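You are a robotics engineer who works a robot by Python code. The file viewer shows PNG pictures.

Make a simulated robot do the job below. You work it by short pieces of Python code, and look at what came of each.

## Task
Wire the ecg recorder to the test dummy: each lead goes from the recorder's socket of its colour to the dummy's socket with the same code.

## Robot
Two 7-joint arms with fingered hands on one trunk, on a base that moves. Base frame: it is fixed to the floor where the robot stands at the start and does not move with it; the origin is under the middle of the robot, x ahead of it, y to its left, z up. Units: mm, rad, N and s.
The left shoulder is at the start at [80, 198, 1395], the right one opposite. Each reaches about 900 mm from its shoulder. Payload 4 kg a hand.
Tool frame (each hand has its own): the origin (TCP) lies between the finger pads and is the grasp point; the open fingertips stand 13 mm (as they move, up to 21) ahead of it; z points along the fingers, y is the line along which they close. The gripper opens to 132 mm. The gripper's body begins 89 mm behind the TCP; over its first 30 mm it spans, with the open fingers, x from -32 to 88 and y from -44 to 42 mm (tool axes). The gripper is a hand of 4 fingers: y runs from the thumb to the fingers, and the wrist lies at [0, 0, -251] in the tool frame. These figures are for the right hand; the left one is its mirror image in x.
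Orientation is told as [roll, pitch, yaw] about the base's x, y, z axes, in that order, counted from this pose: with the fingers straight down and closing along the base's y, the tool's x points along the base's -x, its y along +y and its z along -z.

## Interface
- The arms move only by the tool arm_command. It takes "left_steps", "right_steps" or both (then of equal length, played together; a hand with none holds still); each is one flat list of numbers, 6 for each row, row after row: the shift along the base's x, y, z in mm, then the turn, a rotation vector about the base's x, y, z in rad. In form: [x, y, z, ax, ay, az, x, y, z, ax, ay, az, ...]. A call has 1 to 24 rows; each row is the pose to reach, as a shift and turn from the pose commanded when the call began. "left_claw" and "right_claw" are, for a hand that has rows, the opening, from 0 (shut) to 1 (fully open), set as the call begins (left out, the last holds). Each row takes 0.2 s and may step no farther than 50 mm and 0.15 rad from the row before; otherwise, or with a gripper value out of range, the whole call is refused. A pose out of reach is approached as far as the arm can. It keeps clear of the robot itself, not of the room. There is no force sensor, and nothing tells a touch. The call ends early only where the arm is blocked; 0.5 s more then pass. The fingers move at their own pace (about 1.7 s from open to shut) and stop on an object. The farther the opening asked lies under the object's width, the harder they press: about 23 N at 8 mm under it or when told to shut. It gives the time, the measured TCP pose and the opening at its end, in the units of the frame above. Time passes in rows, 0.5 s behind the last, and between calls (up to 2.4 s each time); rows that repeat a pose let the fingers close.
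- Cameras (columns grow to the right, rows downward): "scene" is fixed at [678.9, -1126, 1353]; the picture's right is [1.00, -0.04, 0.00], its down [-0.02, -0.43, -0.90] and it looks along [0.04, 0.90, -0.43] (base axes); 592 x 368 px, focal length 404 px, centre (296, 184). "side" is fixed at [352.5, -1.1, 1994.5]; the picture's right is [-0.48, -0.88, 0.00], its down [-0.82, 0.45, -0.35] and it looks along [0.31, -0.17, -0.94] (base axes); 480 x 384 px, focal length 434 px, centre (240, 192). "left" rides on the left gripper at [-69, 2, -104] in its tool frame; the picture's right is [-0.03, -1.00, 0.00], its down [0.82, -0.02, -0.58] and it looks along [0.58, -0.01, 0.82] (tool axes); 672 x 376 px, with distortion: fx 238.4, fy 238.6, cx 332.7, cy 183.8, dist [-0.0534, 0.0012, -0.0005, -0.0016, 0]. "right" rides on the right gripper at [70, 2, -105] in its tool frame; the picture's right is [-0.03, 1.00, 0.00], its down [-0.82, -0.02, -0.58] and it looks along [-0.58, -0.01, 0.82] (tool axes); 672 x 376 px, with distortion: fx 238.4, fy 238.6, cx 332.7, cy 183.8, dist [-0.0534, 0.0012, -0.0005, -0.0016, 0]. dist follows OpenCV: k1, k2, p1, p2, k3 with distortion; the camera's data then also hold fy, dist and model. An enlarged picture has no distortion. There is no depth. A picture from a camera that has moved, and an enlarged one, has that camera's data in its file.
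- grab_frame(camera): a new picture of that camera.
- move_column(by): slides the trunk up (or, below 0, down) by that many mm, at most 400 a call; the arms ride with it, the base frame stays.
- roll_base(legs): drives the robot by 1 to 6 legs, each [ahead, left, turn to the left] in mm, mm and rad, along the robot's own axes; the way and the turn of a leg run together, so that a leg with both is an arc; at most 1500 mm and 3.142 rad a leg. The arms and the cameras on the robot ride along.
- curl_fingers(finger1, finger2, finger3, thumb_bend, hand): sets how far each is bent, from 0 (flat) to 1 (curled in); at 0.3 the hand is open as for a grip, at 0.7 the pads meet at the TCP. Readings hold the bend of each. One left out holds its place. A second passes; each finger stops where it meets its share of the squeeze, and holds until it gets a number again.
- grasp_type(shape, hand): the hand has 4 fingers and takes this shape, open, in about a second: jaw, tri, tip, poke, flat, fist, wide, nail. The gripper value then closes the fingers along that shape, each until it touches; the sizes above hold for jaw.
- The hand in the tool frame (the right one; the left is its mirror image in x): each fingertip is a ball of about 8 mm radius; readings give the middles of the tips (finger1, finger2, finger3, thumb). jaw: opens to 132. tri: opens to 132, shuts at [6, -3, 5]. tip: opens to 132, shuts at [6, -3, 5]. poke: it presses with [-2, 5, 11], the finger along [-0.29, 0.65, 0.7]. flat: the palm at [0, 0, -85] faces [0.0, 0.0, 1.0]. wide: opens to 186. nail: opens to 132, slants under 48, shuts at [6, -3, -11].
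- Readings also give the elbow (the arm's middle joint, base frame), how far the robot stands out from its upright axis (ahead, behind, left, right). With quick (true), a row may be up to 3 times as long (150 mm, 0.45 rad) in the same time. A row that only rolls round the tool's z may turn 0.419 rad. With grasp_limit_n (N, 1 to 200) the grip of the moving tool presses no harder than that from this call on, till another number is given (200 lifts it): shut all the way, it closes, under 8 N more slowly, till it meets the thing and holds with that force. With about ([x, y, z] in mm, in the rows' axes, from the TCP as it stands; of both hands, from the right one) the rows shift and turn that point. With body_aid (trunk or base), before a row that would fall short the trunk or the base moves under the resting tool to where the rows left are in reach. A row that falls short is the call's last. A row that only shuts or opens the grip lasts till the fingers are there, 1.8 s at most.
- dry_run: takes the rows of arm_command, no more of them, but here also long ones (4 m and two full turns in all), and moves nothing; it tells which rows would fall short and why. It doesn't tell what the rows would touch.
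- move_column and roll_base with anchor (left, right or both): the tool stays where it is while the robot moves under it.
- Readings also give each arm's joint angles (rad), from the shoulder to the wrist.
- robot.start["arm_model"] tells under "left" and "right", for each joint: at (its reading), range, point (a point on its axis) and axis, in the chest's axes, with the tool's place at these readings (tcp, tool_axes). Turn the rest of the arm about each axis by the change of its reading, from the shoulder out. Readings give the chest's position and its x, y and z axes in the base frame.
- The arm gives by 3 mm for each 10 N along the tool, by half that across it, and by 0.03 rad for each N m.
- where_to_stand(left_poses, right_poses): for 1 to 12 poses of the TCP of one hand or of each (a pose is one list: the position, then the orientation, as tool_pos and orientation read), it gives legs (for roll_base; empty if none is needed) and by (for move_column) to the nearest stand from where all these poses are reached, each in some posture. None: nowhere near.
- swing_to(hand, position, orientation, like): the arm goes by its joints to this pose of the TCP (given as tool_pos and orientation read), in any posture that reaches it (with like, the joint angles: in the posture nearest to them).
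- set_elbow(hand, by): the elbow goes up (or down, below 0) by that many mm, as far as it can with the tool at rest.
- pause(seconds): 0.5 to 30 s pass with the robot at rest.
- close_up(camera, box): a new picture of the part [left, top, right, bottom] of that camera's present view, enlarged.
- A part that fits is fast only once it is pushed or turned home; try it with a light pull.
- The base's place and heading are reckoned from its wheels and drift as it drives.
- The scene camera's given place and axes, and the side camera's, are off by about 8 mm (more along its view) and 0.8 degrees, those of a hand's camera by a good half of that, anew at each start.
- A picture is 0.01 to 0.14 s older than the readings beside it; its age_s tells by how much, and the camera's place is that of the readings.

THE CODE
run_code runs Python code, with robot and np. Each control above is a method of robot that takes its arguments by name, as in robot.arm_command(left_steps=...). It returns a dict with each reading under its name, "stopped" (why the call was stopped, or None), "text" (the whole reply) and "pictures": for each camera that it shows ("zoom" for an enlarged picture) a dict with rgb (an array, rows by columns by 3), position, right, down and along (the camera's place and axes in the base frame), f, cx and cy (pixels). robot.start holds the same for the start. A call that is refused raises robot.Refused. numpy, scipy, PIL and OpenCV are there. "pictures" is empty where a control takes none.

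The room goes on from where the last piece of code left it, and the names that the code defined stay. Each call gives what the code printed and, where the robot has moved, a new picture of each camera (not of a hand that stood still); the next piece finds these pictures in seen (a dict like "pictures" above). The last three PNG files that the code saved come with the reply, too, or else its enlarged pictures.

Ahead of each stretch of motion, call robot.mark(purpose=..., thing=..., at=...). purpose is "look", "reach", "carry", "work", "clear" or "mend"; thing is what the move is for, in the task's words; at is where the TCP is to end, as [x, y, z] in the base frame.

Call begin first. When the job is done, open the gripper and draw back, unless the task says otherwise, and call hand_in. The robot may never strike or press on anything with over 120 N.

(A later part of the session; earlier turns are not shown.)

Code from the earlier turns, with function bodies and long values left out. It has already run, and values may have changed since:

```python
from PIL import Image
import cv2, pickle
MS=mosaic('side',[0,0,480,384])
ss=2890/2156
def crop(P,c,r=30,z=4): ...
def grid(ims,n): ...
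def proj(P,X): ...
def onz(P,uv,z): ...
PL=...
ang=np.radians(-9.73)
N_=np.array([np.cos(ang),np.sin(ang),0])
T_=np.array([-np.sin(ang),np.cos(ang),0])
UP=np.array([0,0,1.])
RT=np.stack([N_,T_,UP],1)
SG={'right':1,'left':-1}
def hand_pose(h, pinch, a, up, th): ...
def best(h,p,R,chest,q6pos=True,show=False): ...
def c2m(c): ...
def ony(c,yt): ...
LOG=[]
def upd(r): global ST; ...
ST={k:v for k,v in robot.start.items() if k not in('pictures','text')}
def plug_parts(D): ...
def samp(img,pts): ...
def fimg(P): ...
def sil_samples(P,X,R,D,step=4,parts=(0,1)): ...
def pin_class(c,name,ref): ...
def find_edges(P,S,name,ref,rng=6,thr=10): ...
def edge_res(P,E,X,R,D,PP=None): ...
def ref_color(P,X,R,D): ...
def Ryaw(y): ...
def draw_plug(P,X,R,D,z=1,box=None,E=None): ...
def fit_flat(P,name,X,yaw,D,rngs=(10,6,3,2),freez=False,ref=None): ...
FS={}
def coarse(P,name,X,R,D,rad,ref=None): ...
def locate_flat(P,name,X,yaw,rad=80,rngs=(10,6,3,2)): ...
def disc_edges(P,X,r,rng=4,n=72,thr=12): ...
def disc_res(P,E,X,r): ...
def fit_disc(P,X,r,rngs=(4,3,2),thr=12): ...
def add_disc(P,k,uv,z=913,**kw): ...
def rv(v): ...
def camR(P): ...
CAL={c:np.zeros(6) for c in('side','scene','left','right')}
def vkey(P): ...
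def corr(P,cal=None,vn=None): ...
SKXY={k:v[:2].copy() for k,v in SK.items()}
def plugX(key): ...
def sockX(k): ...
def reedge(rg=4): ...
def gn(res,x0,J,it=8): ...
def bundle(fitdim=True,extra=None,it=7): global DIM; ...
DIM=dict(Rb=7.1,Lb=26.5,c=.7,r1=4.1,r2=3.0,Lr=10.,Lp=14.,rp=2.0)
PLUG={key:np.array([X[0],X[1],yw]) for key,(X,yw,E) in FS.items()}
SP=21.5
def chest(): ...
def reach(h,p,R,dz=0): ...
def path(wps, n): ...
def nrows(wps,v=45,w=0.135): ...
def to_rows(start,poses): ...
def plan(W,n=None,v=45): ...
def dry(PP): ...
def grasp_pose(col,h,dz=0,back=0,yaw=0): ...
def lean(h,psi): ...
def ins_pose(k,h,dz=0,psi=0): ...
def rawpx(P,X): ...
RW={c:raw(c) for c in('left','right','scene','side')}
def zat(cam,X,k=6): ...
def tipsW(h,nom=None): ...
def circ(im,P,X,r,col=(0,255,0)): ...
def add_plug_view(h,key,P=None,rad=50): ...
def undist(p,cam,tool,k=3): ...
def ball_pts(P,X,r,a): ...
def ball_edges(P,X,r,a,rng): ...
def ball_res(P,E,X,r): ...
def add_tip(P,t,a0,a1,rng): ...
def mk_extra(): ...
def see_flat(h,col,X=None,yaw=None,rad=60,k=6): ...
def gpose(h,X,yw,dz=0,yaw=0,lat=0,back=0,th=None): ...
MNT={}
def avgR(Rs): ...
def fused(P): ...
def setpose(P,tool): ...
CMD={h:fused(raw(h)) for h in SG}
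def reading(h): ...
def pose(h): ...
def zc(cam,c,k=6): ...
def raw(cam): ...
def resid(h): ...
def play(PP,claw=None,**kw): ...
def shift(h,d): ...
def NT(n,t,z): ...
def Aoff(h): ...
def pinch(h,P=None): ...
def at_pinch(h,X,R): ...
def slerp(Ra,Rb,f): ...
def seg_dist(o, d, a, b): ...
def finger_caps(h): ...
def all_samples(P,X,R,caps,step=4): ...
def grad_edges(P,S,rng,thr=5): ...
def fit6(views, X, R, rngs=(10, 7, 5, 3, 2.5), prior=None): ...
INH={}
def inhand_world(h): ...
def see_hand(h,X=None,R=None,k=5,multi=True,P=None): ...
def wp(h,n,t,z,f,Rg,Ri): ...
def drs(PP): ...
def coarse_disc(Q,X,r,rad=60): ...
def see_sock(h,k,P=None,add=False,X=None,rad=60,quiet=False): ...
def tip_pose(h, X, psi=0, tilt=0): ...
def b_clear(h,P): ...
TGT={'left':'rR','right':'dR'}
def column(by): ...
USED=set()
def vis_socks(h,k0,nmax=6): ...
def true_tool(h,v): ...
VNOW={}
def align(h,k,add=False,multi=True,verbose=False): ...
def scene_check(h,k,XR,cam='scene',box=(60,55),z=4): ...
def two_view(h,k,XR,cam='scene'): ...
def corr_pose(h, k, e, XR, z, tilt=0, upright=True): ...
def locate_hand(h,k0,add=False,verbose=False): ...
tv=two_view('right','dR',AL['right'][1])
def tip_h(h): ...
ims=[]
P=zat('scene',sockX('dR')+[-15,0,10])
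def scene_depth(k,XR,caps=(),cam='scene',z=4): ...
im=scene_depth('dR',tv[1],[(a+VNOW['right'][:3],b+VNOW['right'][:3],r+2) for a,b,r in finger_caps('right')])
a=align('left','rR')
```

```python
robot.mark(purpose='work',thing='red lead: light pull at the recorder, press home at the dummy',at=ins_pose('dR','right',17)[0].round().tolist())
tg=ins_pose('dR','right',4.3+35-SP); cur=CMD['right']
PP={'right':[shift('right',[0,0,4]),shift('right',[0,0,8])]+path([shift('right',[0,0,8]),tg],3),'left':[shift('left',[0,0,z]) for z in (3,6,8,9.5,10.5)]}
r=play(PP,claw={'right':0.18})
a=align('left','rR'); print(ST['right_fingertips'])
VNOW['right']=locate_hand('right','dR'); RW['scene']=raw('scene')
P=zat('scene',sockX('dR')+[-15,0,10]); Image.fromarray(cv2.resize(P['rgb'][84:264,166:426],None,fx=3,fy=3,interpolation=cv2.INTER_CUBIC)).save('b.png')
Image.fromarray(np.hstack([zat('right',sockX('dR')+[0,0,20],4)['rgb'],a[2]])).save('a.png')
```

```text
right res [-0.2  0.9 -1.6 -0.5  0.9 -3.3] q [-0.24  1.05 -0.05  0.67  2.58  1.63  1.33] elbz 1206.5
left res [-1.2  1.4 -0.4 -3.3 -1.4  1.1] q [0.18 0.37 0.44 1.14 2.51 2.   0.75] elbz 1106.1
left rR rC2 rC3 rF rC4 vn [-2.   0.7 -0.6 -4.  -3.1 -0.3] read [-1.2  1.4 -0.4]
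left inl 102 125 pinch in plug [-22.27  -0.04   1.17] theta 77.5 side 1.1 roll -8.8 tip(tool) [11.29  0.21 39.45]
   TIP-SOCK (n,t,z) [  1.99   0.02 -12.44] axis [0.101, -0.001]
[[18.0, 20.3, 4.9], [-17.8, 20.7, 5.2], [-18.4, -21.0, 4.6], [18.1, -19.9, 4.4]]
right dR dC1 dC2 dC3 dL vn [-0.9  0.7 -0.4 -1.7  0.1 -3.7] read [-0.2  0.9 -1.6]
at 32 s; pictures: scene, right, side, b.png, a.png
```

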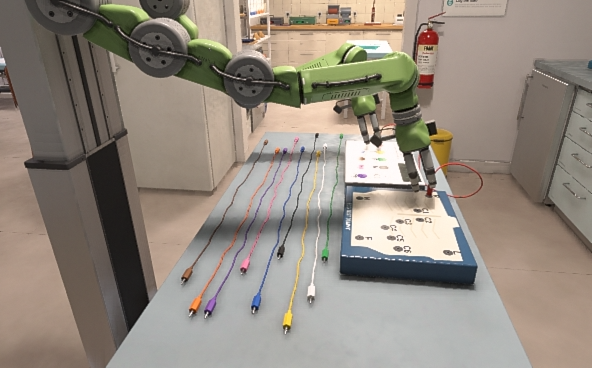

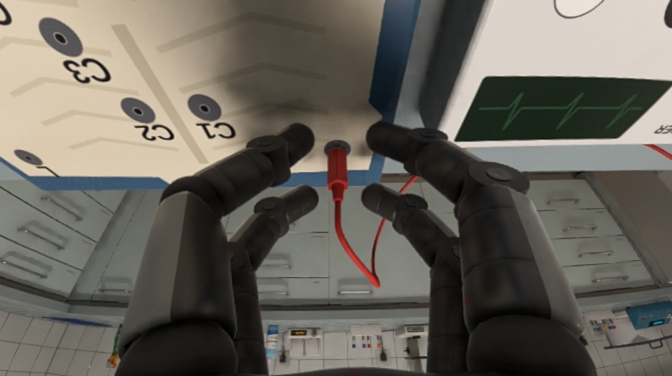

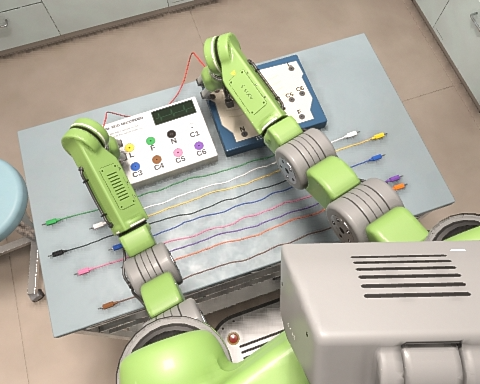

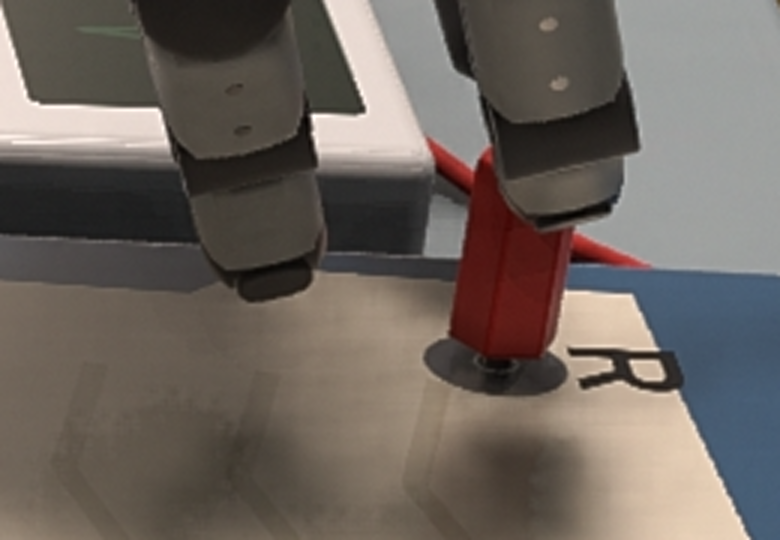

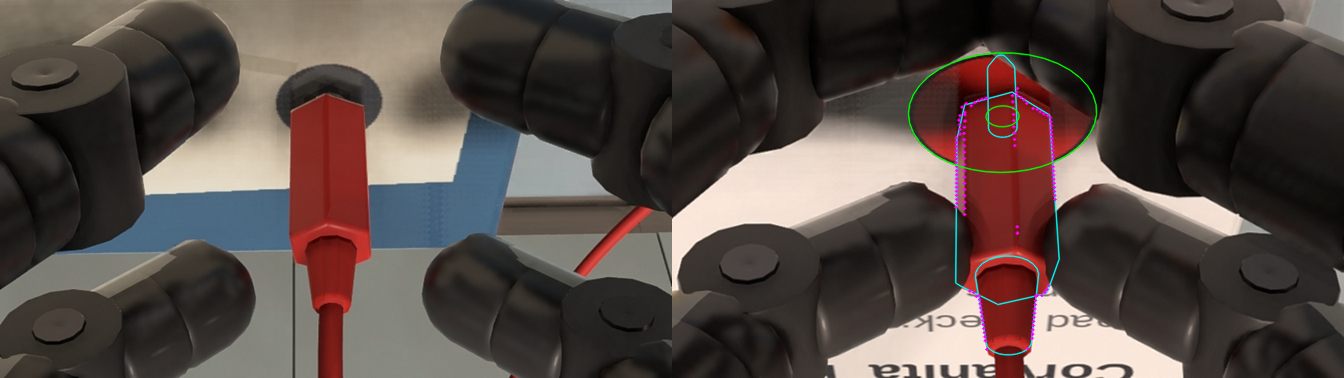

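```python
SEAT={}
def seat(h,k,R=None,loc=True,kz=5):
    if loc: VNOW[h]=locate_hand(h,k)
    v=VNOW[h]; S=sockX(k); p,Rt=true_tool(h,v)
    if R is None: R=SEAT[k][1] if k in SEAT else Rt@INH[h][1]
    R=rv(np.cross(R[:,0],-UP))@R; RW[h]=raw(h); Q=corr(zat(h,S+[0,0,14]-v[:3],kz),None,v); img=fimg(Q)
    caps=[(p+Rt@CMD[h][1].T@(a-CMD[h][0]),p+Rt@CMD[h][1].T@(b-CMD[h][0]),r) for a,b,r in finger_caps(h)]
    def prior(X,Rn):
        x0=X+Rn[:,0]*((X[2]-S[2]+4)); return np.r_[(x0-S)[:2]/0.1,Rn[:2,0]/0.008]
    global all_samples
    _as=all_samples; all_samples=lambda *a,**kw:(lambda s:s[s[:,0]<2])(_as(*a,**kw))
    try:
        out=[fit6([(Q,caps)],S+[0,0,g],R,rngs=(8,5,3,2.5),prior=prior) for g in (0,1.5,3,4.5,6)]
    finally: all_samples=_as
    X,Rn,Es,ni,n=max(out,key=lambda o:o[3]); SEAT[k]=(X,Rn); c=(p+np.array(ST[h+'_fingertips'])[[1,2]]@Rt.T).mean(0)
    print('   SEAT',k,'gap',(X[2]-S[2]).round(2),'tilt',(Rn[:,0]@RT)[:2].round(3).tolist(),'inl',ni,n,[(round(float(o[0][2]-S[2]),1),int(o[3])) for o in out],'pinch (n,t,z)',((c-S)@RT).round(1))
    return X[2]-S[2],draw_plug(Q,X,Rn,DIM,1,(168,186),Es[0][0])
s1=seat('left','rR'); s2=seat('right','dR',tv[1][1])
r=play({'right':[CMD['right']]},claw={'right':0}); print(ST['right_fingertips'])
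r=play({'right':[shift('right',[0,0,-z]) for z in (4,8,11,14)]}); print(ST['right_fingertips'])
s3=seat('right','dR'); RW['scene']=raw('scene')
P=zat('scene',sockX('dR')+[-15,0,10]); Image.fromarray(cv2.resize(P['rgb'][84:264,166:426],None,fx=2.5,fy=2.5,interpolation=cv2.INTER_CUBIC)).save('b.png')
Image.fromarray(np.hstack([s1[1],s2[1],s3[1]])).save('a.png')
```

```text
left rR rC2 rC3 rF rC4 vn [-2.1  0.7 -0.6 -3.9 -3.2 -0.1] read [-1.2  1.4 -0.4]
   SEAT rR gap 0.67 tilt [0.0, -0.005] inl 121 135 [(0.7, 121), (0.7, 121), (2.1, 89), (4.1, 60), (6.0, 57)] pinch (n,t,z) [-2.8  0.3 23.5]
right dR dC1 dC2 dC3 dL vn [-0.9  0.7 -0.4 -1.7  0.  -3.7] read [-0.2  0.9 -1.6]
   SEAT dR gap 5.62 tilt [-0.113, 0.01] inl 142 167 [(2.0, 134), (5.6, 142), (5.0, 136), (4.9, 137), (5.0, 135)] pinch (n,t,z) [-0.9  0.3 39.1]
right res [-0.2  0.9 -1.7 -0.5  0.8 -3.3] q [-0.24  1.05 -0.05  0.67  2.58  1.63  1.33] elbz 1206.5
[[18.0, 8.6, 7.1], [-18.1, 9.2, 5.6], [-17.8, -10.8, 5.4], [17.7, -4.5, 6.5]]
right res [  2.2   1.4  11.3  -3.2 -17.6  -4.9] q [-0.24  1.07 -0.07  0.65  2.6   1.58  1.35] elbz 1211.9
[[17.8, 6.8, 6.3], [-18.4, 8.5, 3.5], [-17.9, -8.7, 4.5], [18.1, -3.7, 4.7]]
right dC1 dC2 dC3 dL vn [  1.2   0.8  10.5  -4.4 -17.2  -5.6] read [ 2.2  1.4 11.3]
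   SEAT dR gap 2.28 tilt [-0.14, -0.017] inl 81 83 [(-2.0, 71), (1.4, 76), (2.9, 80), (2.3, 81), (2.8, 81)] pinch (n,t,z) [ 0.8  0.8 37.2]
at 35 s; pictures: scene, right, side, b.png, a.png
```

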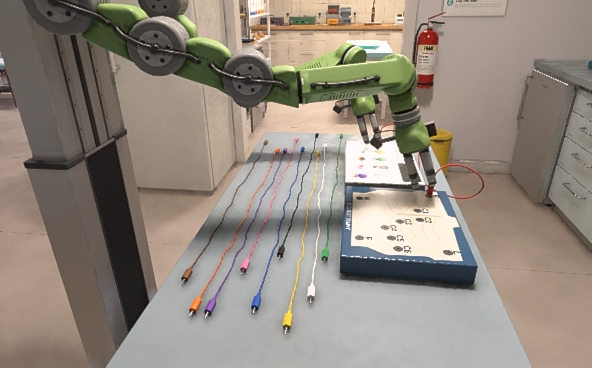

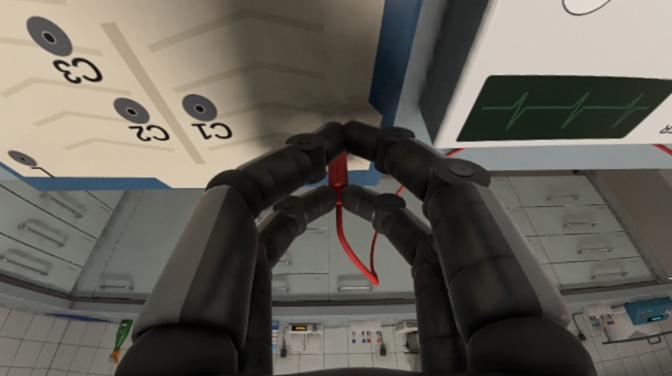

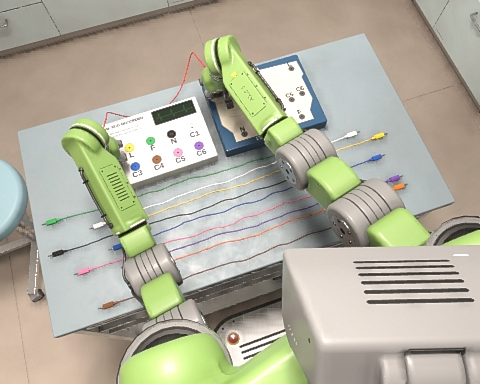

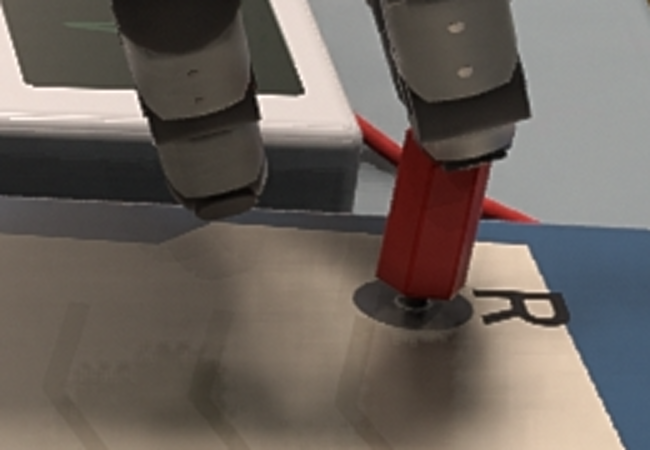

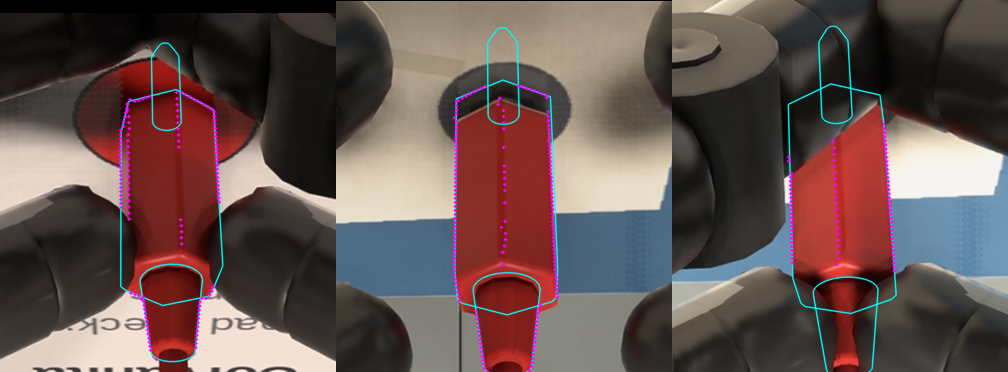

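```python
def seat2(h,k,cams=('scene',),hand=True,R=None,tilts=(0,-0.08,0.08),gaps=(0.5,2.5,4.5)):
    v=VNOW[h]; S=sockX(k); p,Rt=true_tool(h,v); R=SEAT[k][1] if R is None else R; R=rv(np.cross(R[:,0],-UP))@R
    caps=[(p+Rt@CMD[h][1].T@(a-CMD[h][0]),p+Rt@CMD[h][1].T@(b-CMD[h][0]),r) for a,b,r in finger_caps(h)]; V=[]
    for c in cams: RW[c]=raw(c); V.append((corr(zat(c,S+[0,0,15])),[(a,b,r+1.5) for a,b,r in caps]))
    if hand: RW[h]=raw(h); V.append((corr(zat(h,S+[0,0,14]-v[:3],5),None,v),caps))
    def prior(X,Rn):
        x0=X+Rn[:,0]*((X[2]-S[2]+3)); return np.r_[(x0-S)[:2]/0.3,Rn[:2,0]/0.05]
    global all_samples
    _as=all_samples; all_samples=lambda P,X,R,caps,step=4:(lambda s:s[s[:,0]<2])(_as(P,X,R,caps,4 if P['cam'] in SG else 1.2))
    out=[]
    try:
        for g in gaps:
            for tl in tilts:
                Rs=rv(T_*tl)@R; X=S+[0,0,-3]-Rs[:,0]*(g+3); Xn,Rn,_,_,_=fit6(V[:1],X,Rs,rngs=(3,2),prior=prior); out.append(fit6(V,Xn,Rn,rngs=(5,3,2),prior=prior))
    finally: all_samples=_as
    X,Rn,Es,ni,n=max(out,key=lambda o:o[3]); SEAT[k]=(X,Rn); c=(p+np.array(ST[h+'_fingertips'])[[1,2]]@Rt.T).mean(0)
    print('   SEAT2',k,'gap',(X[2]-S[2]).round(2),'face',((X-S)@RT)[:2],'tilt',(Rn[:,0]@RT)[:2].round(3).tolist(),'inl',ni,n,'pinch',((c-S)@RT).round(1))
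    ims=[draw_plug(V[0][0],X,Rn,DIM,3,(56,62),Es[0][0])]
    if hand: ims.append(draw_plug(V[-1][0],X,Rn,DIM,1,(168,186),Es[-1][0]))
    return X[2]-S[2],np.hstack(ims)
s=seat2('right','dR'); Image.fromarray(s[1]).save('a.png')
```

```text
SEAT2 dR gap 0.59 face [0.42 0.13] tilt [-0.065, -0.013] inl 209 232 pinch [ 0.8  0.8 37.2]
at 35 s; pictures: a.png
```

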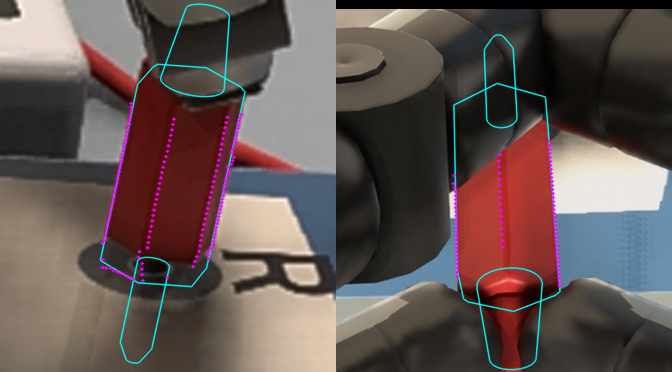

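```python
def gap_scene(k,col,cam='scene',z=3):
    RW[cam]=raw(cam); S=sockX(k); Q=corr(zat(cam,S+[0,0,15])); R=SEAT[k][1]; img=fimg(Q); sc=[]; gaps=np.arange(-1.5,9,0.2)
    ref=np.median(samp(img,proj(Q,S+np.outer(np.linspace(9,14,6),-R[:,0]))[None])[0],0)
    for g in gaps:
        X=S+[0,0,-3]-R[:,0]*(g+3); Sm,_=sil_samples(Q,X,R,DIM,1.0,parts=(0,)); Sm=Sm[(Sm[:,1]<6)&(Sm[:,2]<6)]
        f=lambda d:pin_class(samp(img,(Sm[:,4:6]+d*Sm[:,6:8])[None]),col,ref).mean(); sc.append(f(-1)+f(-2)-f(1)-f(2))
    g=gaps[np.argmax(sc)]; print('   gap by',cam,k,round(g,1),round(max(sc),2)); return g,draw_plug(Q,S+[0,0,-3]-R[:,0]*(g+3),R,DIM,z,(56,62))
g0=gap_scene('dR','red')
r=play({'right':[shift('right',-N_*d-T_*0.3*d) for d in (1,2,3)]}); print(ST['right_fingertips'])
VNOW['right']=locate_hand('right','dR'); s=seat2('right','dR'); g1=gap_scene('dR','red')
Image.fromarray(np.hstack([g0[1],g1[1],s[1]])).save('a.png')
```

```text
gap by scene dR 4.1 1.96
right res [  2.8   1.8   6.6  -3.2 -15.1  -2. ] q [-0.24  1.03 -0.05  0.68  2.59  1.6   1.34] elbz 1202.5
[[17.8, 6.8, 6.3], [-18.4, 8.5, 3.5], [-17.9, -8.7, 4.5], [18.1, -3.7, 4.7]]
right dC1 dC2 dC3 dL vn [  2.6   0.9   6.5  -4.5 -16.2  -2.7] read [2.8 1.8 6.6]
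   SEAT2 dR gap 0.24 face [0.22 0.  ] tilt [-0.017, 0.003] inl 203 220 pinch [-0.8  0.2 33.2]
   gap by scene dR -0.1 1.59
at 36 s; pictures: scene, right, side, a.png
```

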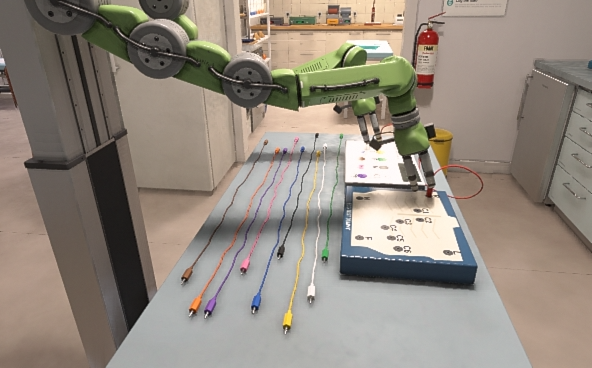

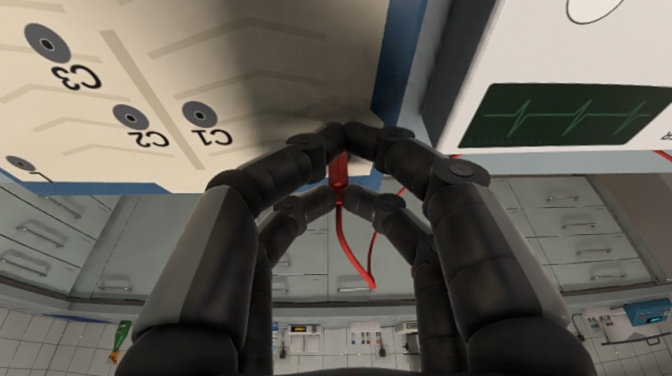

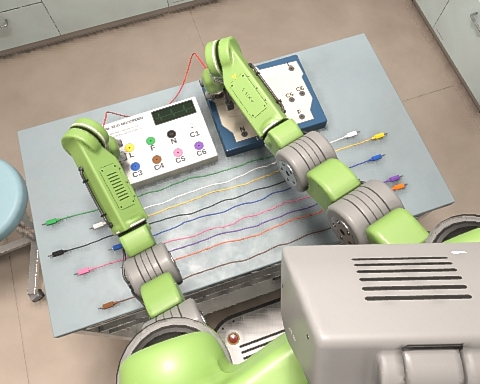

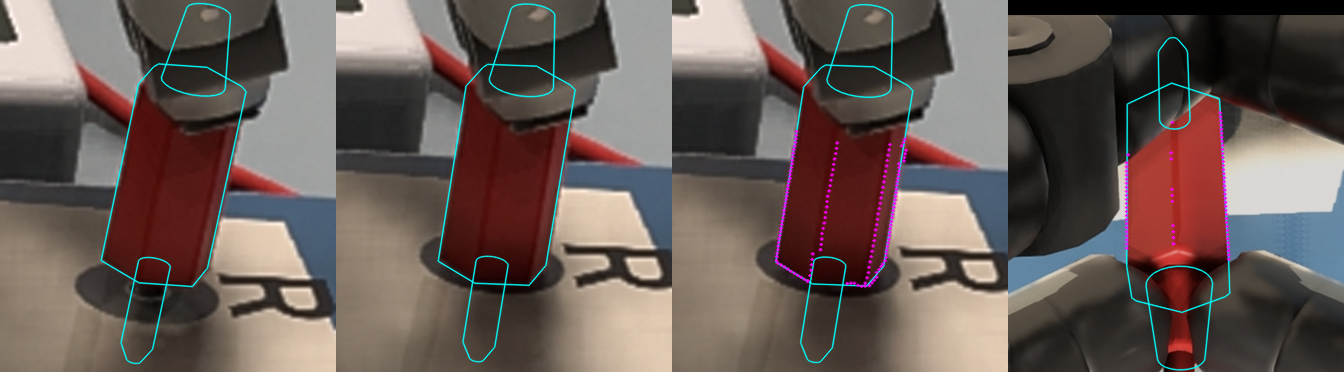

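```python
r=play({'right':[shift('right',[0,0,z]+N_*min(z,6)*0.4) for z in (4,7,9,10.5)],'left':[shift('left',[0,0,z]) for z in (0.4,0.8,1.2,1.5)]})
VNOW['right']=locate_hand('right','dR'); g1=gap_scene('dR','red'); s1=seat('left','rR'); print(ST['right_fingertips'],ST['left_fingertips'])
Image.fromarray(np.hstack([g1[1],s1[1]])).save('a.png')
```

```text
right res [ 0.1  1.1 -2.4 -0.7  1.5 -3.3] q [-0.24  1.05 -0.05  0.67  2.58  1.62  1.33] elbz 1206.2
left res [-1.5  1.1 -1.6 -4.1 -0.9  0.5] q [0.18 0.37 0.44 1.14 2.51 2.01 0.75] elbz 1105.6
right dC1 dC2 dC3 dL vn [-0.3  1.2 -3.3 -1.9  0.5 -3.6] read [ 0.1  1.1 -2.4]
   gap by scene dR -0.3 1.6
left rR rC2 rC3 rF rC4 vn [-1.6  0.8 -1.5 -4.2 -1.8  0.3] read [-1.5  1.1 -1.6]
   SEAT rR gap 0.96 tilt [-0.0, -0.008] inl 132 144 [(1.0, 132), (1.0, 132), (2.7, 108), (2.6, 103), (6.0, 55)] pinch (n,t,z) [-2.9  0.3 23.9]
[[17.8, 6.8, 6.3], [-18.5, 7.0, 5.0], [-18.6, -8.4, 4.3], [18.1, -3.7, 4.7]] [[-17.5, 8.9, 1.6], [17.8, 12.2, 3.1], [17.2, -13.5, 4.6], [-18.7, -3.5, 1.5]]
at 37 s; pictures: scene, side, a.png
```

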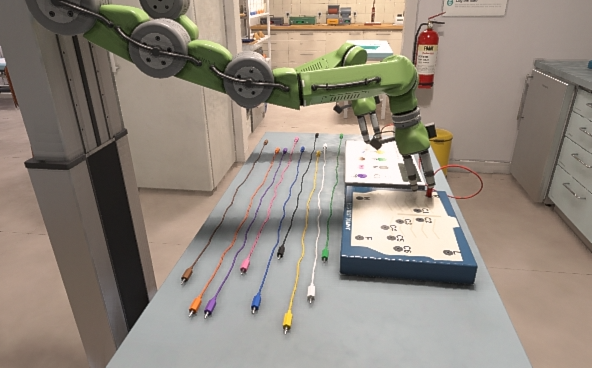

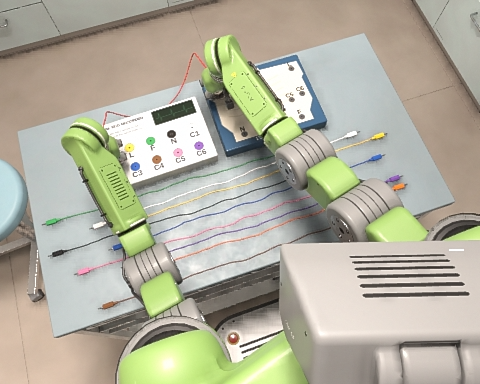

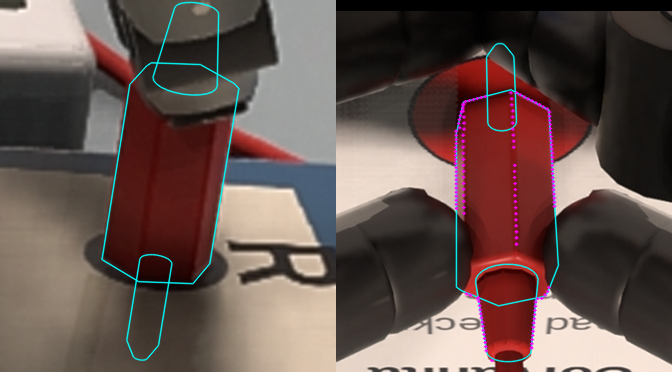

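```python
def rawray(h,uv):
    K=np.array([[238.4,0,332.7],[0,238.6,183.8],[0,0,1]]); x=cv2.undistortPoints(np.array([[uv]],float),K,np.array([-0.0534,0.0012,-0.0005,-0.0016,0]))[0,0]
    Rm=MNT[h][1]; o=MNT[h][0]+Rm@CAL[h][:3]; return o,Rm@rv(CAL[h][3:]*1e-3)@np.r_[x,1]
for uv,x in(((273,143),28),((420,133),28),((487,173),29),((270,205),-8),((407,201),-8)):
    o,d=rawray('right',uv); print(uv,o+d*(x-o[0])/d[0])
Qs=corr(MS)
for nm,cs in(('rec',[(387,583),(874,432),(974,689),(461,861)]),('dum',[(901,366),(1329,244),(1465,540),(1011,675)]),('table',[(78,590),(241,1507),(2037,899),(1631,149)])):
    print(nm,[(onz(Qs,np.array(c)*ss,924.4 if nm!='table' else 880.4)@RT)[:2].round().tolist() for c in cs])
for k in SKXY: print(k,(sockX(k)@RT)[:2].round().tolist(),end=' ')
PLUG['black','left']=None
for h in SG:
    X,yw,_=FS['black',h]; uv=proj(MS,X); Xn=onz(Qs,uv,886.4); PLUG['black',h]=np.array([Xn[0],Xn[1],yw-0.012])
print()
for c in PL: print(c,[((plugX((c,h))[0]@RT)[:2].round().tolist(),round(np.degrees(PLUG[c,h][2]-ang)+90*SG[h],1)) for h in('left','right')])
```

```text
(273, 143) [ 28.   -25.66 -18.43]
(420, 133) [ 28.    32.18 -12.46]
(487, 173) [ 29.    42.3  -44.12]
(270, 205) [ -8.   -34.61 -12.06]
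(407, 201) [ -8.    32.64 -11.46]
rec [[1042.0, 268.0], [1044.0, -49.0], [851.0, -52.0], [846.0, 268.0]]
dum [[1086.0, -80.0], [1081.0, -378.0], [845.0, -373.0], [852.0, -76.0]]
table [[1132.0, 466.0], [540.0, 476.0], [522.0, -618.0], [1115.0, -627.0]]
rR [949.0, 229.0] rL [949.0, 169.0] rF [950.0, 109.0] rN [951.0, 49.0] rC1 [952.0, -11.0] rC2 [889.0, 229.0] rC3 [889.0, 169.0] rC4 [890.0, 109.0] rC5 [891.0, 49.0] rC6 [892.0, -11.0] dR [1044.0, -114.0] dL [1040.0, -343.0] dC1 [1007.0, -188.0] dC2 [1007.0, -228.0] dC3 [965.0, -239.0] dC4 [932.0, -267.0] dC5 [942.0, -305.0] dC6 [951.0, -341.0] dF [880.0, -311.0] dN [883.0, -141.0] 
green [([828.0, 436.0], np.float64(-1.0)), ([814.0, -334.0], np.float64(-1.1))]
white [([776.0, 320.0], np.float64(1.9)), ([799.0, -449.0], np.float64(2.7))]
yellow [([758.0, 249.0], np.float64(0.6)), ([767.0, -520.0], np.float64(0.8))]
black [([738.0, 435.0], np.float64(-3.1)), ([725.0, -332.0], np.float64(1.5))]
blue [([703.0, 285.0], np.float64(0.4)), ([708.0, -484.0], np.float64(0.3))]
pink [([670.0, 384.0], np.float64(-0.4)), ([665.0, -387.0], np.float64(-0.2))]
purple [([647.0, 267.0], np.float64(-0.7)), ([634.0, -503.0], np.float64(-0.8))]
orange [([621.0, 267.0], np.float64(-0.7)), ([608.0, -503.0], np.float64(-0.9))]
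red [([599.0, 204.0], np.float64(-0.8)), ([589.0, -565.0], np.float64(-0.8))]
brown [([567.0, 344.0], np.float64(-0.0)), ([564.0, -426.0], np.float64(-0.1))]
at 37 s; pictures: none, as the robot has not moved
```

```python
def retreat_wps(h,up=105,back=45):
    L=CMD[h][1][:,0]*SG[h]*[1,1,0]; L/=np.linalg.norm(L)
    return [shift(h,[0,0,30]+L*5),shift(h,np.array([0,0,up])+L*back)]
def transit_wps(h,G,up=105,back=45,zmid=1040):
    w=retreat_wps(h,up,back); a=w[-1]; Xm=0.45*pinch(h,a)+0.55*pinch(h,G); Xm[2]=zmid
    G2=(G[0]+[0,0,35],slerp(a[1],G[1],0.95))
    return w+[at_pinch(h,Xm,slerp(a[1],G[1],0.55)),G2,G]
def pre_pose(col,h,yaw=0,dz=28,back=0):
    X,_=plugX((col,h)); return gpose(h,X,PLUG[col,h][2],dz=dz,yaw=yaw,back=back)
def with_release(PP):
    return {h:[CMD[h]]+p for h,p in PP.items()}
G=pre_pose('yellow','right'); PP=with_release(plan({'right':transit_wps('right',G)})); d=drs(PP); print(len(PP['right']),d)
if 'every row' in d[0]:
    robot.mark(purpose='clear',thing='red lead',at=PP['right'][4][0].round().tolist())
    r=play({'right':PP['right'][:5]},claw={'right':0.17})
    robot.mark(purpose='reach',thing='yellow lead',at=G[0].round().tolist())
    r=play({'right':PP['right'][5:]})
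    g0=gap_scene('rR','red',z=4); g1=gap_scene('dR','red',z=4); Image.fromarray(np.hstack([g0[1],g1[1]])).save('a.png')
```

```text
22 ['every row is in reach']
right res [ 0.3  1.8 -0.5  4.7  0.7 -3.8] q [-0.26  0.79  0.31  0.98  2.23  2.27  0.94] elbz 1190.0
right res [-1.3  1.  -0.4 -3.3  0.3 -2. ] q [ 0.   -0.18  1.06  0.49  1.31  1.8  -0.38] elbz 1107.8
   gap by scene rR -1.5 0.32
   gap by scene dR 0.3 1.97
at 43 s; pictures: scene, right, side, a.png
```

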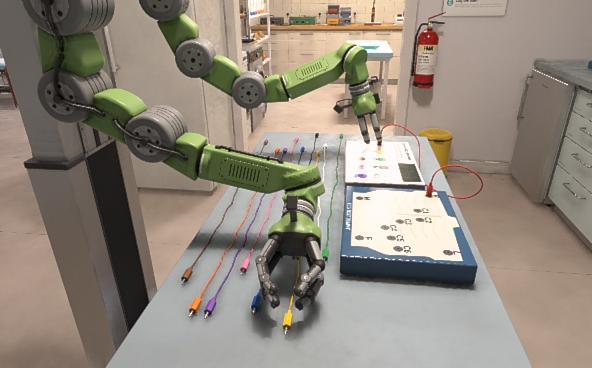

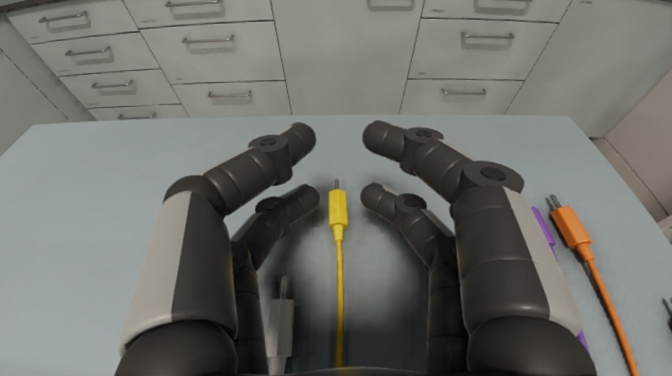

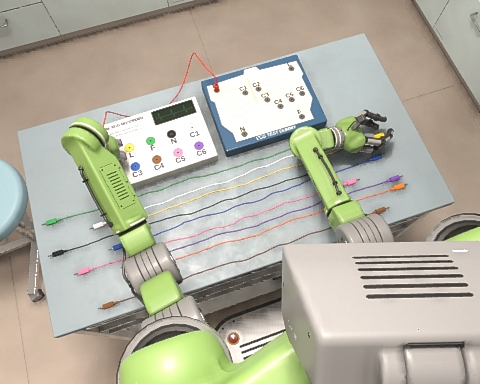

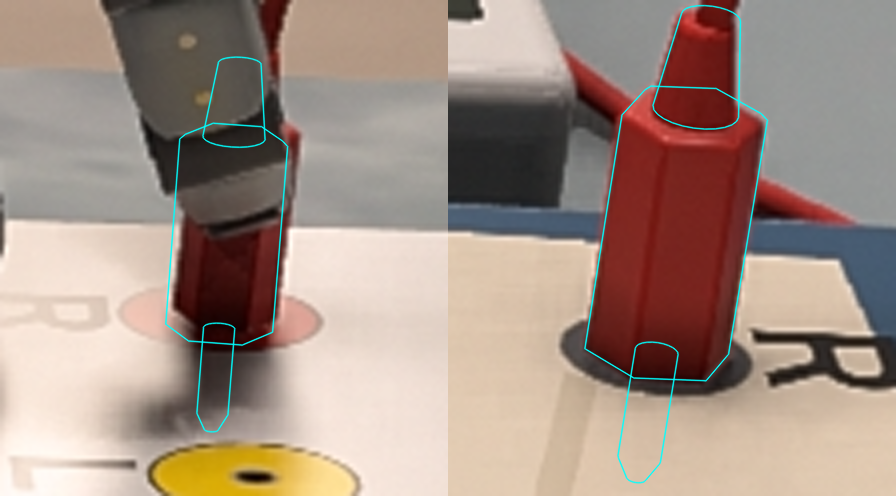

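```python
USED|={'rR','dR'}
G=pre_pose('yellow','left'); PP=with_release(plan({'left':transit_wps('left',G)})); d=drs(PP); print(len(PP['left']),d)
if 'every row' in d[0]:
    robot.mark(purpose='clear',thing='red lead',at=PP['left'][4][0].round().tolist())
    r=play({'left':PP['left'][:5]},claw={'left':0.17})
    robot.mark(purpose='reach',thing='yellow lead',at=G[0].round().tolist())
    r=play({'left':PP['left'][5:]})
    RW['scene']=raw('scene'); P=zat('scene',sockX('rR')+[0,0,15]); Q=corr(P); X,R=SEAT['rR']
    im=draw_plug(Q,sockX('rR'),R,DIM,5,(40,37)); im2=crop(P,proj(Q,sockX('rR')+[0,0,11]),37,5)
    SEE={h:see_flat(h,'yellow') for h in SG}
    Image.fromarray(np.hstack([im,im2])).save('a.png'); Image.fromarray(np.hstack([SEE[h][2][:,120:552] for h in SG])).save('b.png')
```

```text
22 ['every row is in reach']
left res [-1.3  0.7  1.  -7.2  0.4  1.8] q [0.18 0.25 0.77 1.23 2.12 2.57 0.33] elbz 1131.7
left res [-0.4 -0.2  0.7 -1.3  1.3  3.5] q [-0.34 -0.06  1.09  0.26  1.16  2.28 -0.44] elbz 1132.8
right yellow X [ 669.64 -642.72  887.85] d [ 1.55 -0.16  1.32] yaw -99.3 232 0.44
left yellow X [791.27 117.19 884.99] d [ 1.65 -0.44 -1.39] yaw 80.1 207 0.4
at 50 s; pictures: scene, left, side, a.png, b.png
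```

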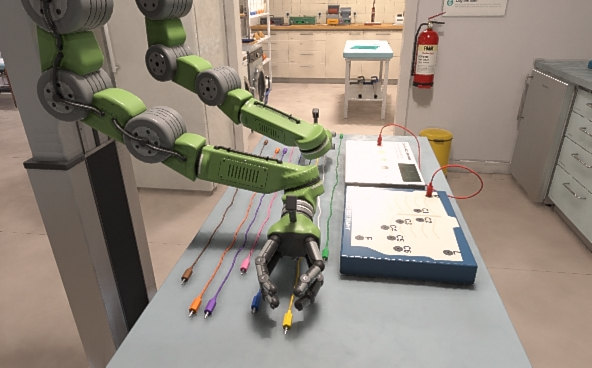

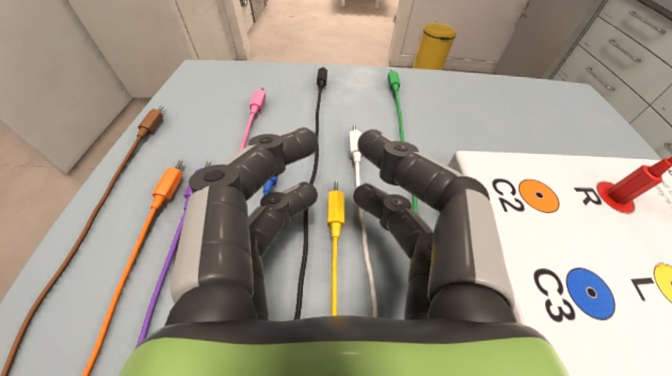

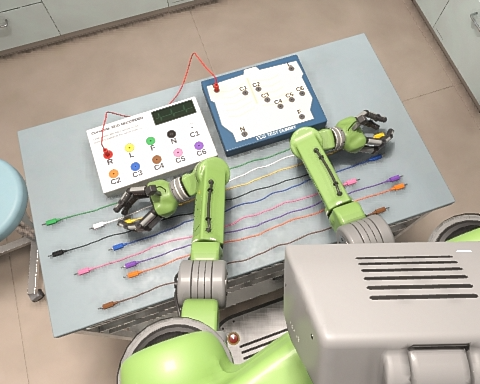

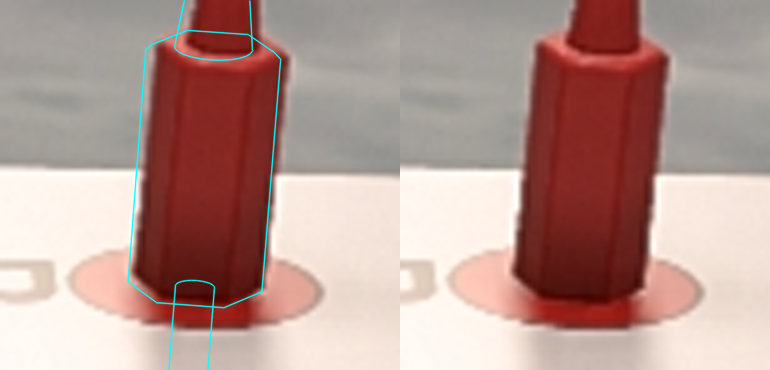

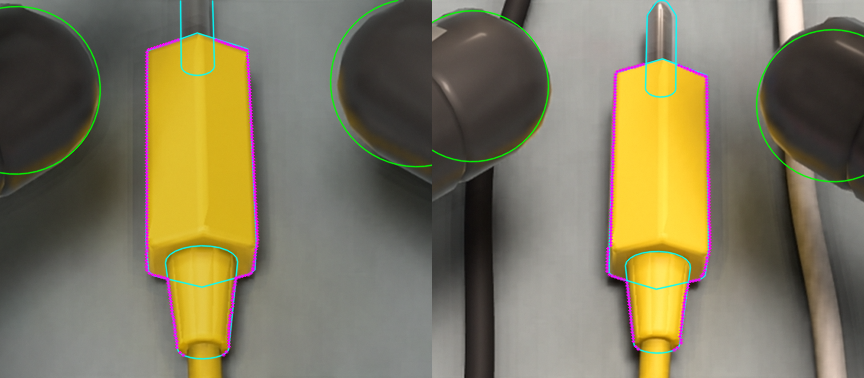

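```python
def see_flat(h,col,X=None,yaw=None,rad=60,k=6,wz=0.25):
    RW[h]=raw(h); rs=resid(h)
    if X is None: X,_=plugX((col,h)); yaw=PLUG[col,h][2]
    z0=886.4-0.6*rs[2]; X=np.array([X[0],X[1],z0])
    P=zat(h,X+Ryaw(yaw)@[-14,0,0],k); Q=corr(P)
    X1,yw,E,e=locate_flat(Q,col,X,yaw,rad,(12,8,6))
    X2,yw,E,e=fit_flat(Q,col,X1,yw,DIM,(8,5,3,2),freez=True); zs=X2[2]
    M=X2+Ryaw(yw)@[-SP,0,0]; X2=X2+onz(Q,proj(Q,M),z0+wz*(zs-z0))-M
    m=((tipsW(h)[[1,2]]-X2)@Ryaw(yw)).mean(0)
    print(h,col,'d',((X2-X)@RT).round(1),'zsize',round(zs-z0,1),'yaw',round(np.degrees(yw-ang)+90*SG[h],1),len(E),round(e,2),'pinch in plug',m.round(1))
    im=draw_plug(Q,X2,Ryaw(yw),DIM,1,None,E)
    for t in tipsW(h): circ(im,Q,t,8)
    return X2,yw,im[:,150:522]
SP=22.
SEE={h:see_flat(h,'yellow') for h in SG}
G={h:gpose(h,*SEE[h][:2],dz=-0.3) for h in SG}
r=play(plan({h:[G[h]] for h in SG},n=4),claw={'left':0.135,'right':0.135})
SEE={h:see_flat(h,'yellow',*SEE[h][:2]) for h in SG}
def off_grasp(h): return ((tipsW(h)[[1,2]]-SEE[h][0])@Ryaw(SEE[h][1])).mean(0)-[-SP,0,1.8]
ok=all((abs(off_grasp(h))<[1.3,1.5,1.5]).all() for h in SG); print(ok)
def shut(hs):
    r=play({h:[CMD[h]] for h in hs},claw={h:0 for h in hs})
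    for h in hs: print(h,ST[h+'_fingertips'])
if ok:
    shut(SG); ims=[see_hand(h,SEE[h][0],Ryaw(SEE[h][1]))[0][:,120:552] for h in SG]
else: ims=[SEE[h][2] for h in SG]
Image.fromarray(np.hstack(ims)).save('a.png')
```

```text
right yellow d [ 1.6 -0.2  0.3] zsize 1.1 yaw 0.4 232 0.4 pinch in plug [-21.8  -1.6  28.7]
left yellow d [ 1.7 -0.5 -0.3] zsize -1.0 yaw -0.1 207 0.42 pinch in plug [-21.2   1.6  30. ]
right res [-0.2  1.7  0.3 -1.5 -7.6 -3. ] q [-0.   -0.08  0.91  0.47  1.32  1.78 -0.29] elbz 1102.8
left res [-1.9 -0.3  2.4 -1.2 -2.1  0.9] q [-0.34  0.    0.96  0.27  1.2   2.22 -0.35] elbz 1121.9
right yellow d [-1.3 -1.2  0.2] zsize 0.9 yaw 0.6 249 0.53 pinch in plug [-23.3   1.7   2.5]
left yellow d [-0.6  0.7 -0.1] zsize -0.5 yaw 0.3 227 0.56 pinch in plug [-23.3   0.    2.3]
False
at 52 s; pictures: scene, right, left, side, a.png
```

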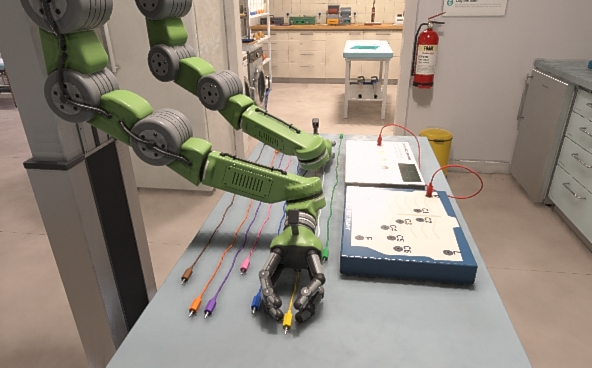

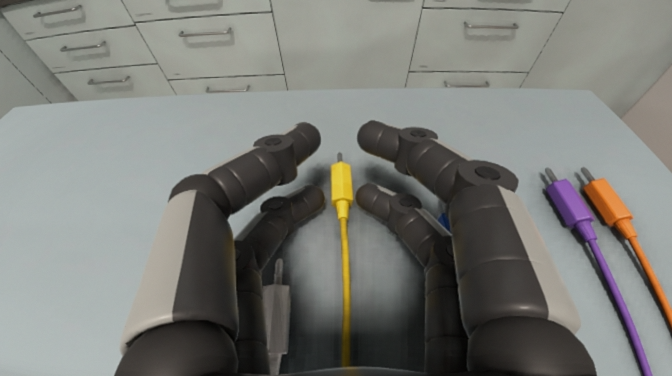

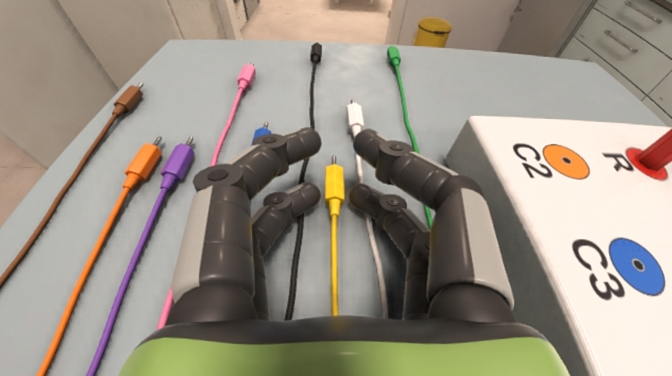

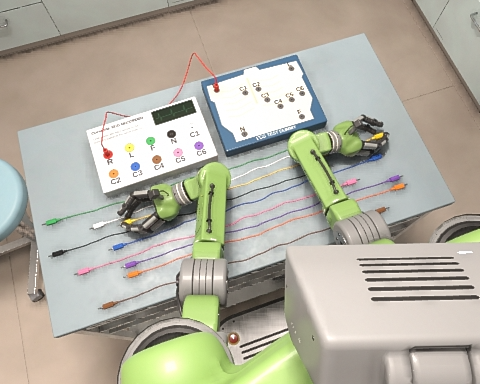

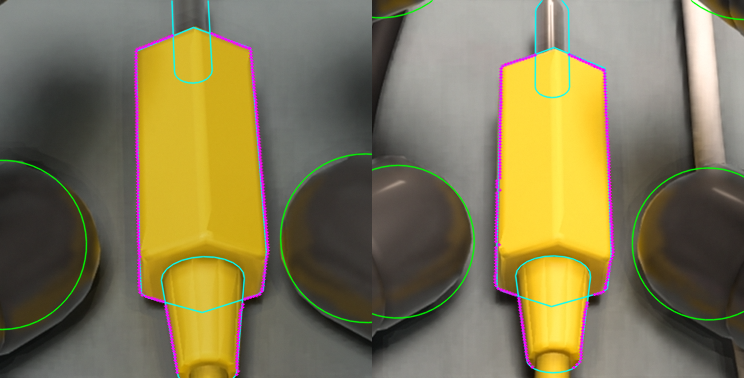

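```python
def nudge_grasp(hs):
    W={}
    for h in hs:
        o=off_grasp(h); o[1]*=0.7; o[2]=0; W[h]=[shift(h,-Ryaw(SEE[h][1])@o)]
    play(W)
nudge_grasp(SG); shut(SG); ims=[see_hand(h,SEE[h][0],Ryaw(SEE[h][1]))[0][:,120:552] for h in SG]
Image.fromarray(np.hstack(ims)).save('a.png')
```

```text
right res [ 0.   1.1 -0.5 -1.  -7.4 -5.2] q [ 0.   -0.08  0.91  0.47  1.32  1.78 -0.29] elbz 1099.7
left res [-2.6 -1.4  2.5 -2.2 -1.8  0.5] q [-0.34  0.    0.96  0.27  1.2   2.22 -0.35] elbz 1121.7
right res [ 0.2  1.  -0.2 -2.3 -7.8 -3.1] q [ 0.   -0.08  0.92  0.47  1.32  1.78 -0.29] elbz 1099.7
left res [-2.2 -1.3  2.6 -1.9 -3.1 -1.8] q [-0.34 -0.    0.96  0.28  1.2   2.22 -0.35] elbz 1121.7
right [[17.2, 5.0, 3.8], [-18.3, 10.5, 4.8], [-17.6, -11.8, 6.1], [18.3, -4.6, 3.9]]
left [[-17.6, 6.8, 7.6], [18.2, 11.5, 4.6], [17.5, -15.4, 5.9], [-17.6, -5.5, 6.8]]
right inl 96 122 pinch in plug [-19.28   0.49   0.77] theta 74.3 side 0.3 roll -2.1 tip(tool) [-9.64  0.02 37.68]
left inl 67 104 pinch in plug [-28.    -1.86  16.79] theta 65.6 side 0.3 roll 1.0 tip(tool) [15.79 -0.14 50.44]
at 54 s; pictures: scene, right, left, side, a.png
```

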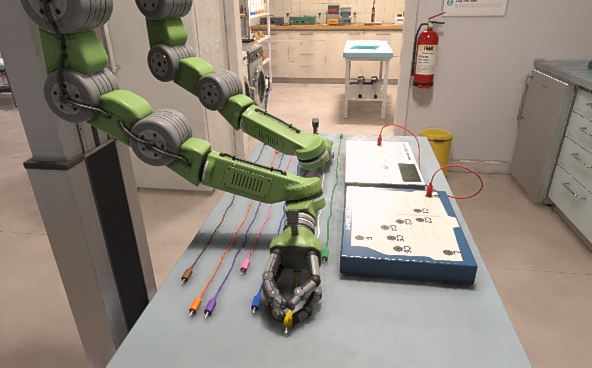

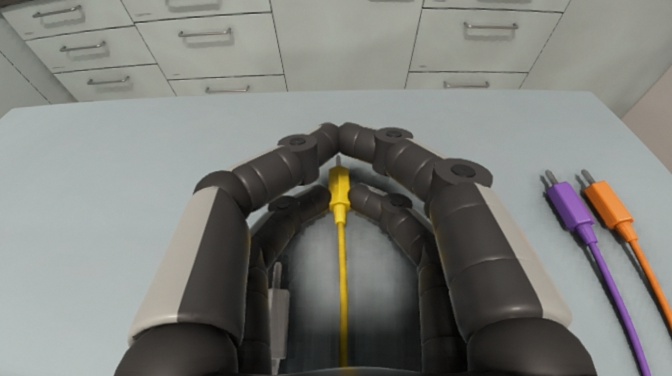

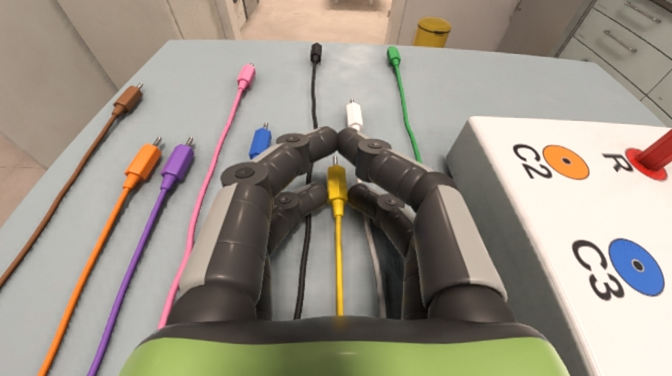

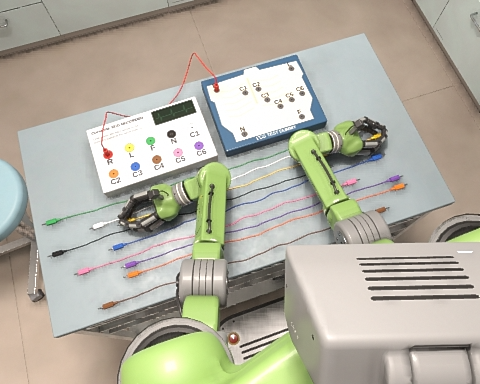

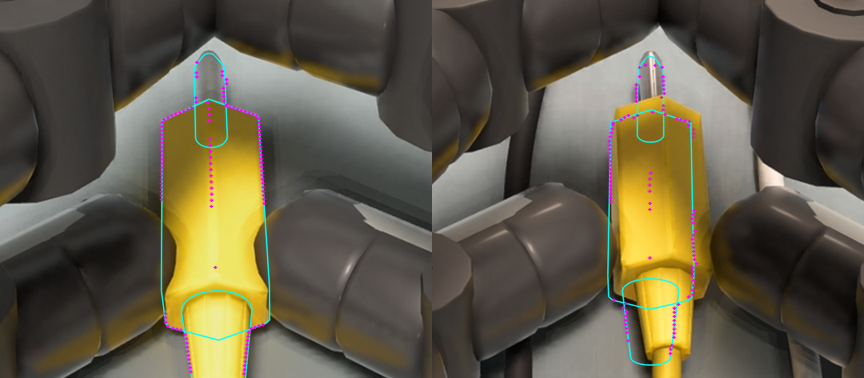

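```python
def see_hand(h,X=None,R=None,k=5,multi=True,P=None,rolls=(0,),pin=True):
    if X is None: X,R=inhand_world(h)
    RW[h]=raw(h); P=P or zat(h,X+R@[-10,0,0],k); Q=corr(P); caps=finger_caps(h); c=tipsW(h)[[1,2]].mean(0); out=[]
    def prior(Xn,Rn):
        m=Rn.T@(c-Xn); return np.array([m[1]/1.0,(np.hypot(m[1],m[2])-2)/1.0])
    starts=[(0,0,0)]+([(0.1,0,0),(-0.1,0,0),(0,0.08,0),(0,-0.08,0),(0,0,2),(0,0,-2)] if multi else [])
    for ro in rolls:
        for pv,yw,dx in starts:
            Rs=R@rv([0,pv,yw]); Xs=c+Rs@(R.T@(X-c))+Rs[:,0]*dx; out.append(fit6([(Q,caps)],Xs,Rs@rv([ro,0,0]),prior=prior))
    X,R,Es,ni,n=max(out,key=lambda o:o[3]-2*np.abs(prior(o[0],o[1])).sum()); p,Rt=CMD[h]; INH[h]=(Rt.T@(X-p),Rt.T@R); a=INH[h][1][:,0]
    u=np.cross([0,1,0],a); u*=np.sign(u[0]*SG[h]); u/=np.linalg.norm(u); m=Rt.T@(c-X)
    print(h,'inl',ni,n,'pinch along',(m@a).round(1),'ecc',(m@u).round(1),'theta',np.degrees(np.arctan2(a[2],a[0]*SG[h])).round(1),'side',np.degrees(np.arcsin(a[1])).round(1),'roll',np.degrees(np.arcsin(INH[h][1][1,2])).round(1),'tip(tool)',INH[h][0]+a*DIM['Lp'])
    return draw_plug(Q,X,R,DIM,1,None,Es[0][0]),P
see_hand('left',SEE['left'][0],Ryaw(SEE['left'][1]),rolls=(0,0.35,-0.35))
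TGT={'left':'rL','right':'dL'}; RG={h:CMD[h][1] for h in SG}; RI={h:ins_pose(TGT[h],h)[1] for h in SG}
def lift_wps(h,dn=12,z=950,f=0.08):
    n,t,z0=pinch(h)@RT; return [wp(h,n,t+SG[h]*1.5,z0+15,0,RG[h],RI[h]),wp(h,n+dn,t+SG[h]*7,z,f,RG[h],RI[h])]
robot.mark(purpose='carry',thing='yellow lead',at=ins_pose('dL','right')[0].round().tolist())
r=play(plan({h:lift_wps(h,dn=0) for h in SG},n=4))
for h in SG: print(ST[h+'_fingertips'])
ims=[see_hand(h,rolls=(0,0.35,-0.35) if h=='left' else (0,))[0][:,120:552] for h in SG]; Image.fromarray(np.hstack(ims)).save('a.png')
```

```text
left inl 83 138 pinch along -18.1 ecc -1.5 theta 77.1 side 0.8 roll -12.3 tip(tool) [ 9.22 -0.19 36.17]
right res [-0.8  1.7 -0.1 -3.8 -3.5 -1.4] q [ 0.01 -0.18  1.13  0.57  1.36  1.93 -0.46] elbz 1123.7
left res [-0.6  0.1  0.4 -3.2 -4.4  0.8] q [-0.32 -0.12  1.23  0.33  1.16  2.37 -0.5 ] elbz 1147.6
[[17.2, 5.0, 3.8], [-18.3, 10.5, 4.8], [-17.6, -11.8, 6.1], [18.3, -4.6, 3.9]]
[[-18.1, 4.7, 5.6], [17.8, 10.0, 5.4], [17.9, -12.1, 5.0], [-17.6, -3.9, 5.0]]
right inl 110 143 pinch along -21.2 ecc 6.8 theta 63.8 side 0.5 roll -7.1 tip(tool) [-8.5   0.34 40.04]
left inl 108 134 pinch along -21.4 ecc 3.0 theta 73.5 side 1.1 roll -5.7 tip(tool) [10.68 -0.27 39.95]
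at 56 s; pictures: scene, right, left, side, a.png
```

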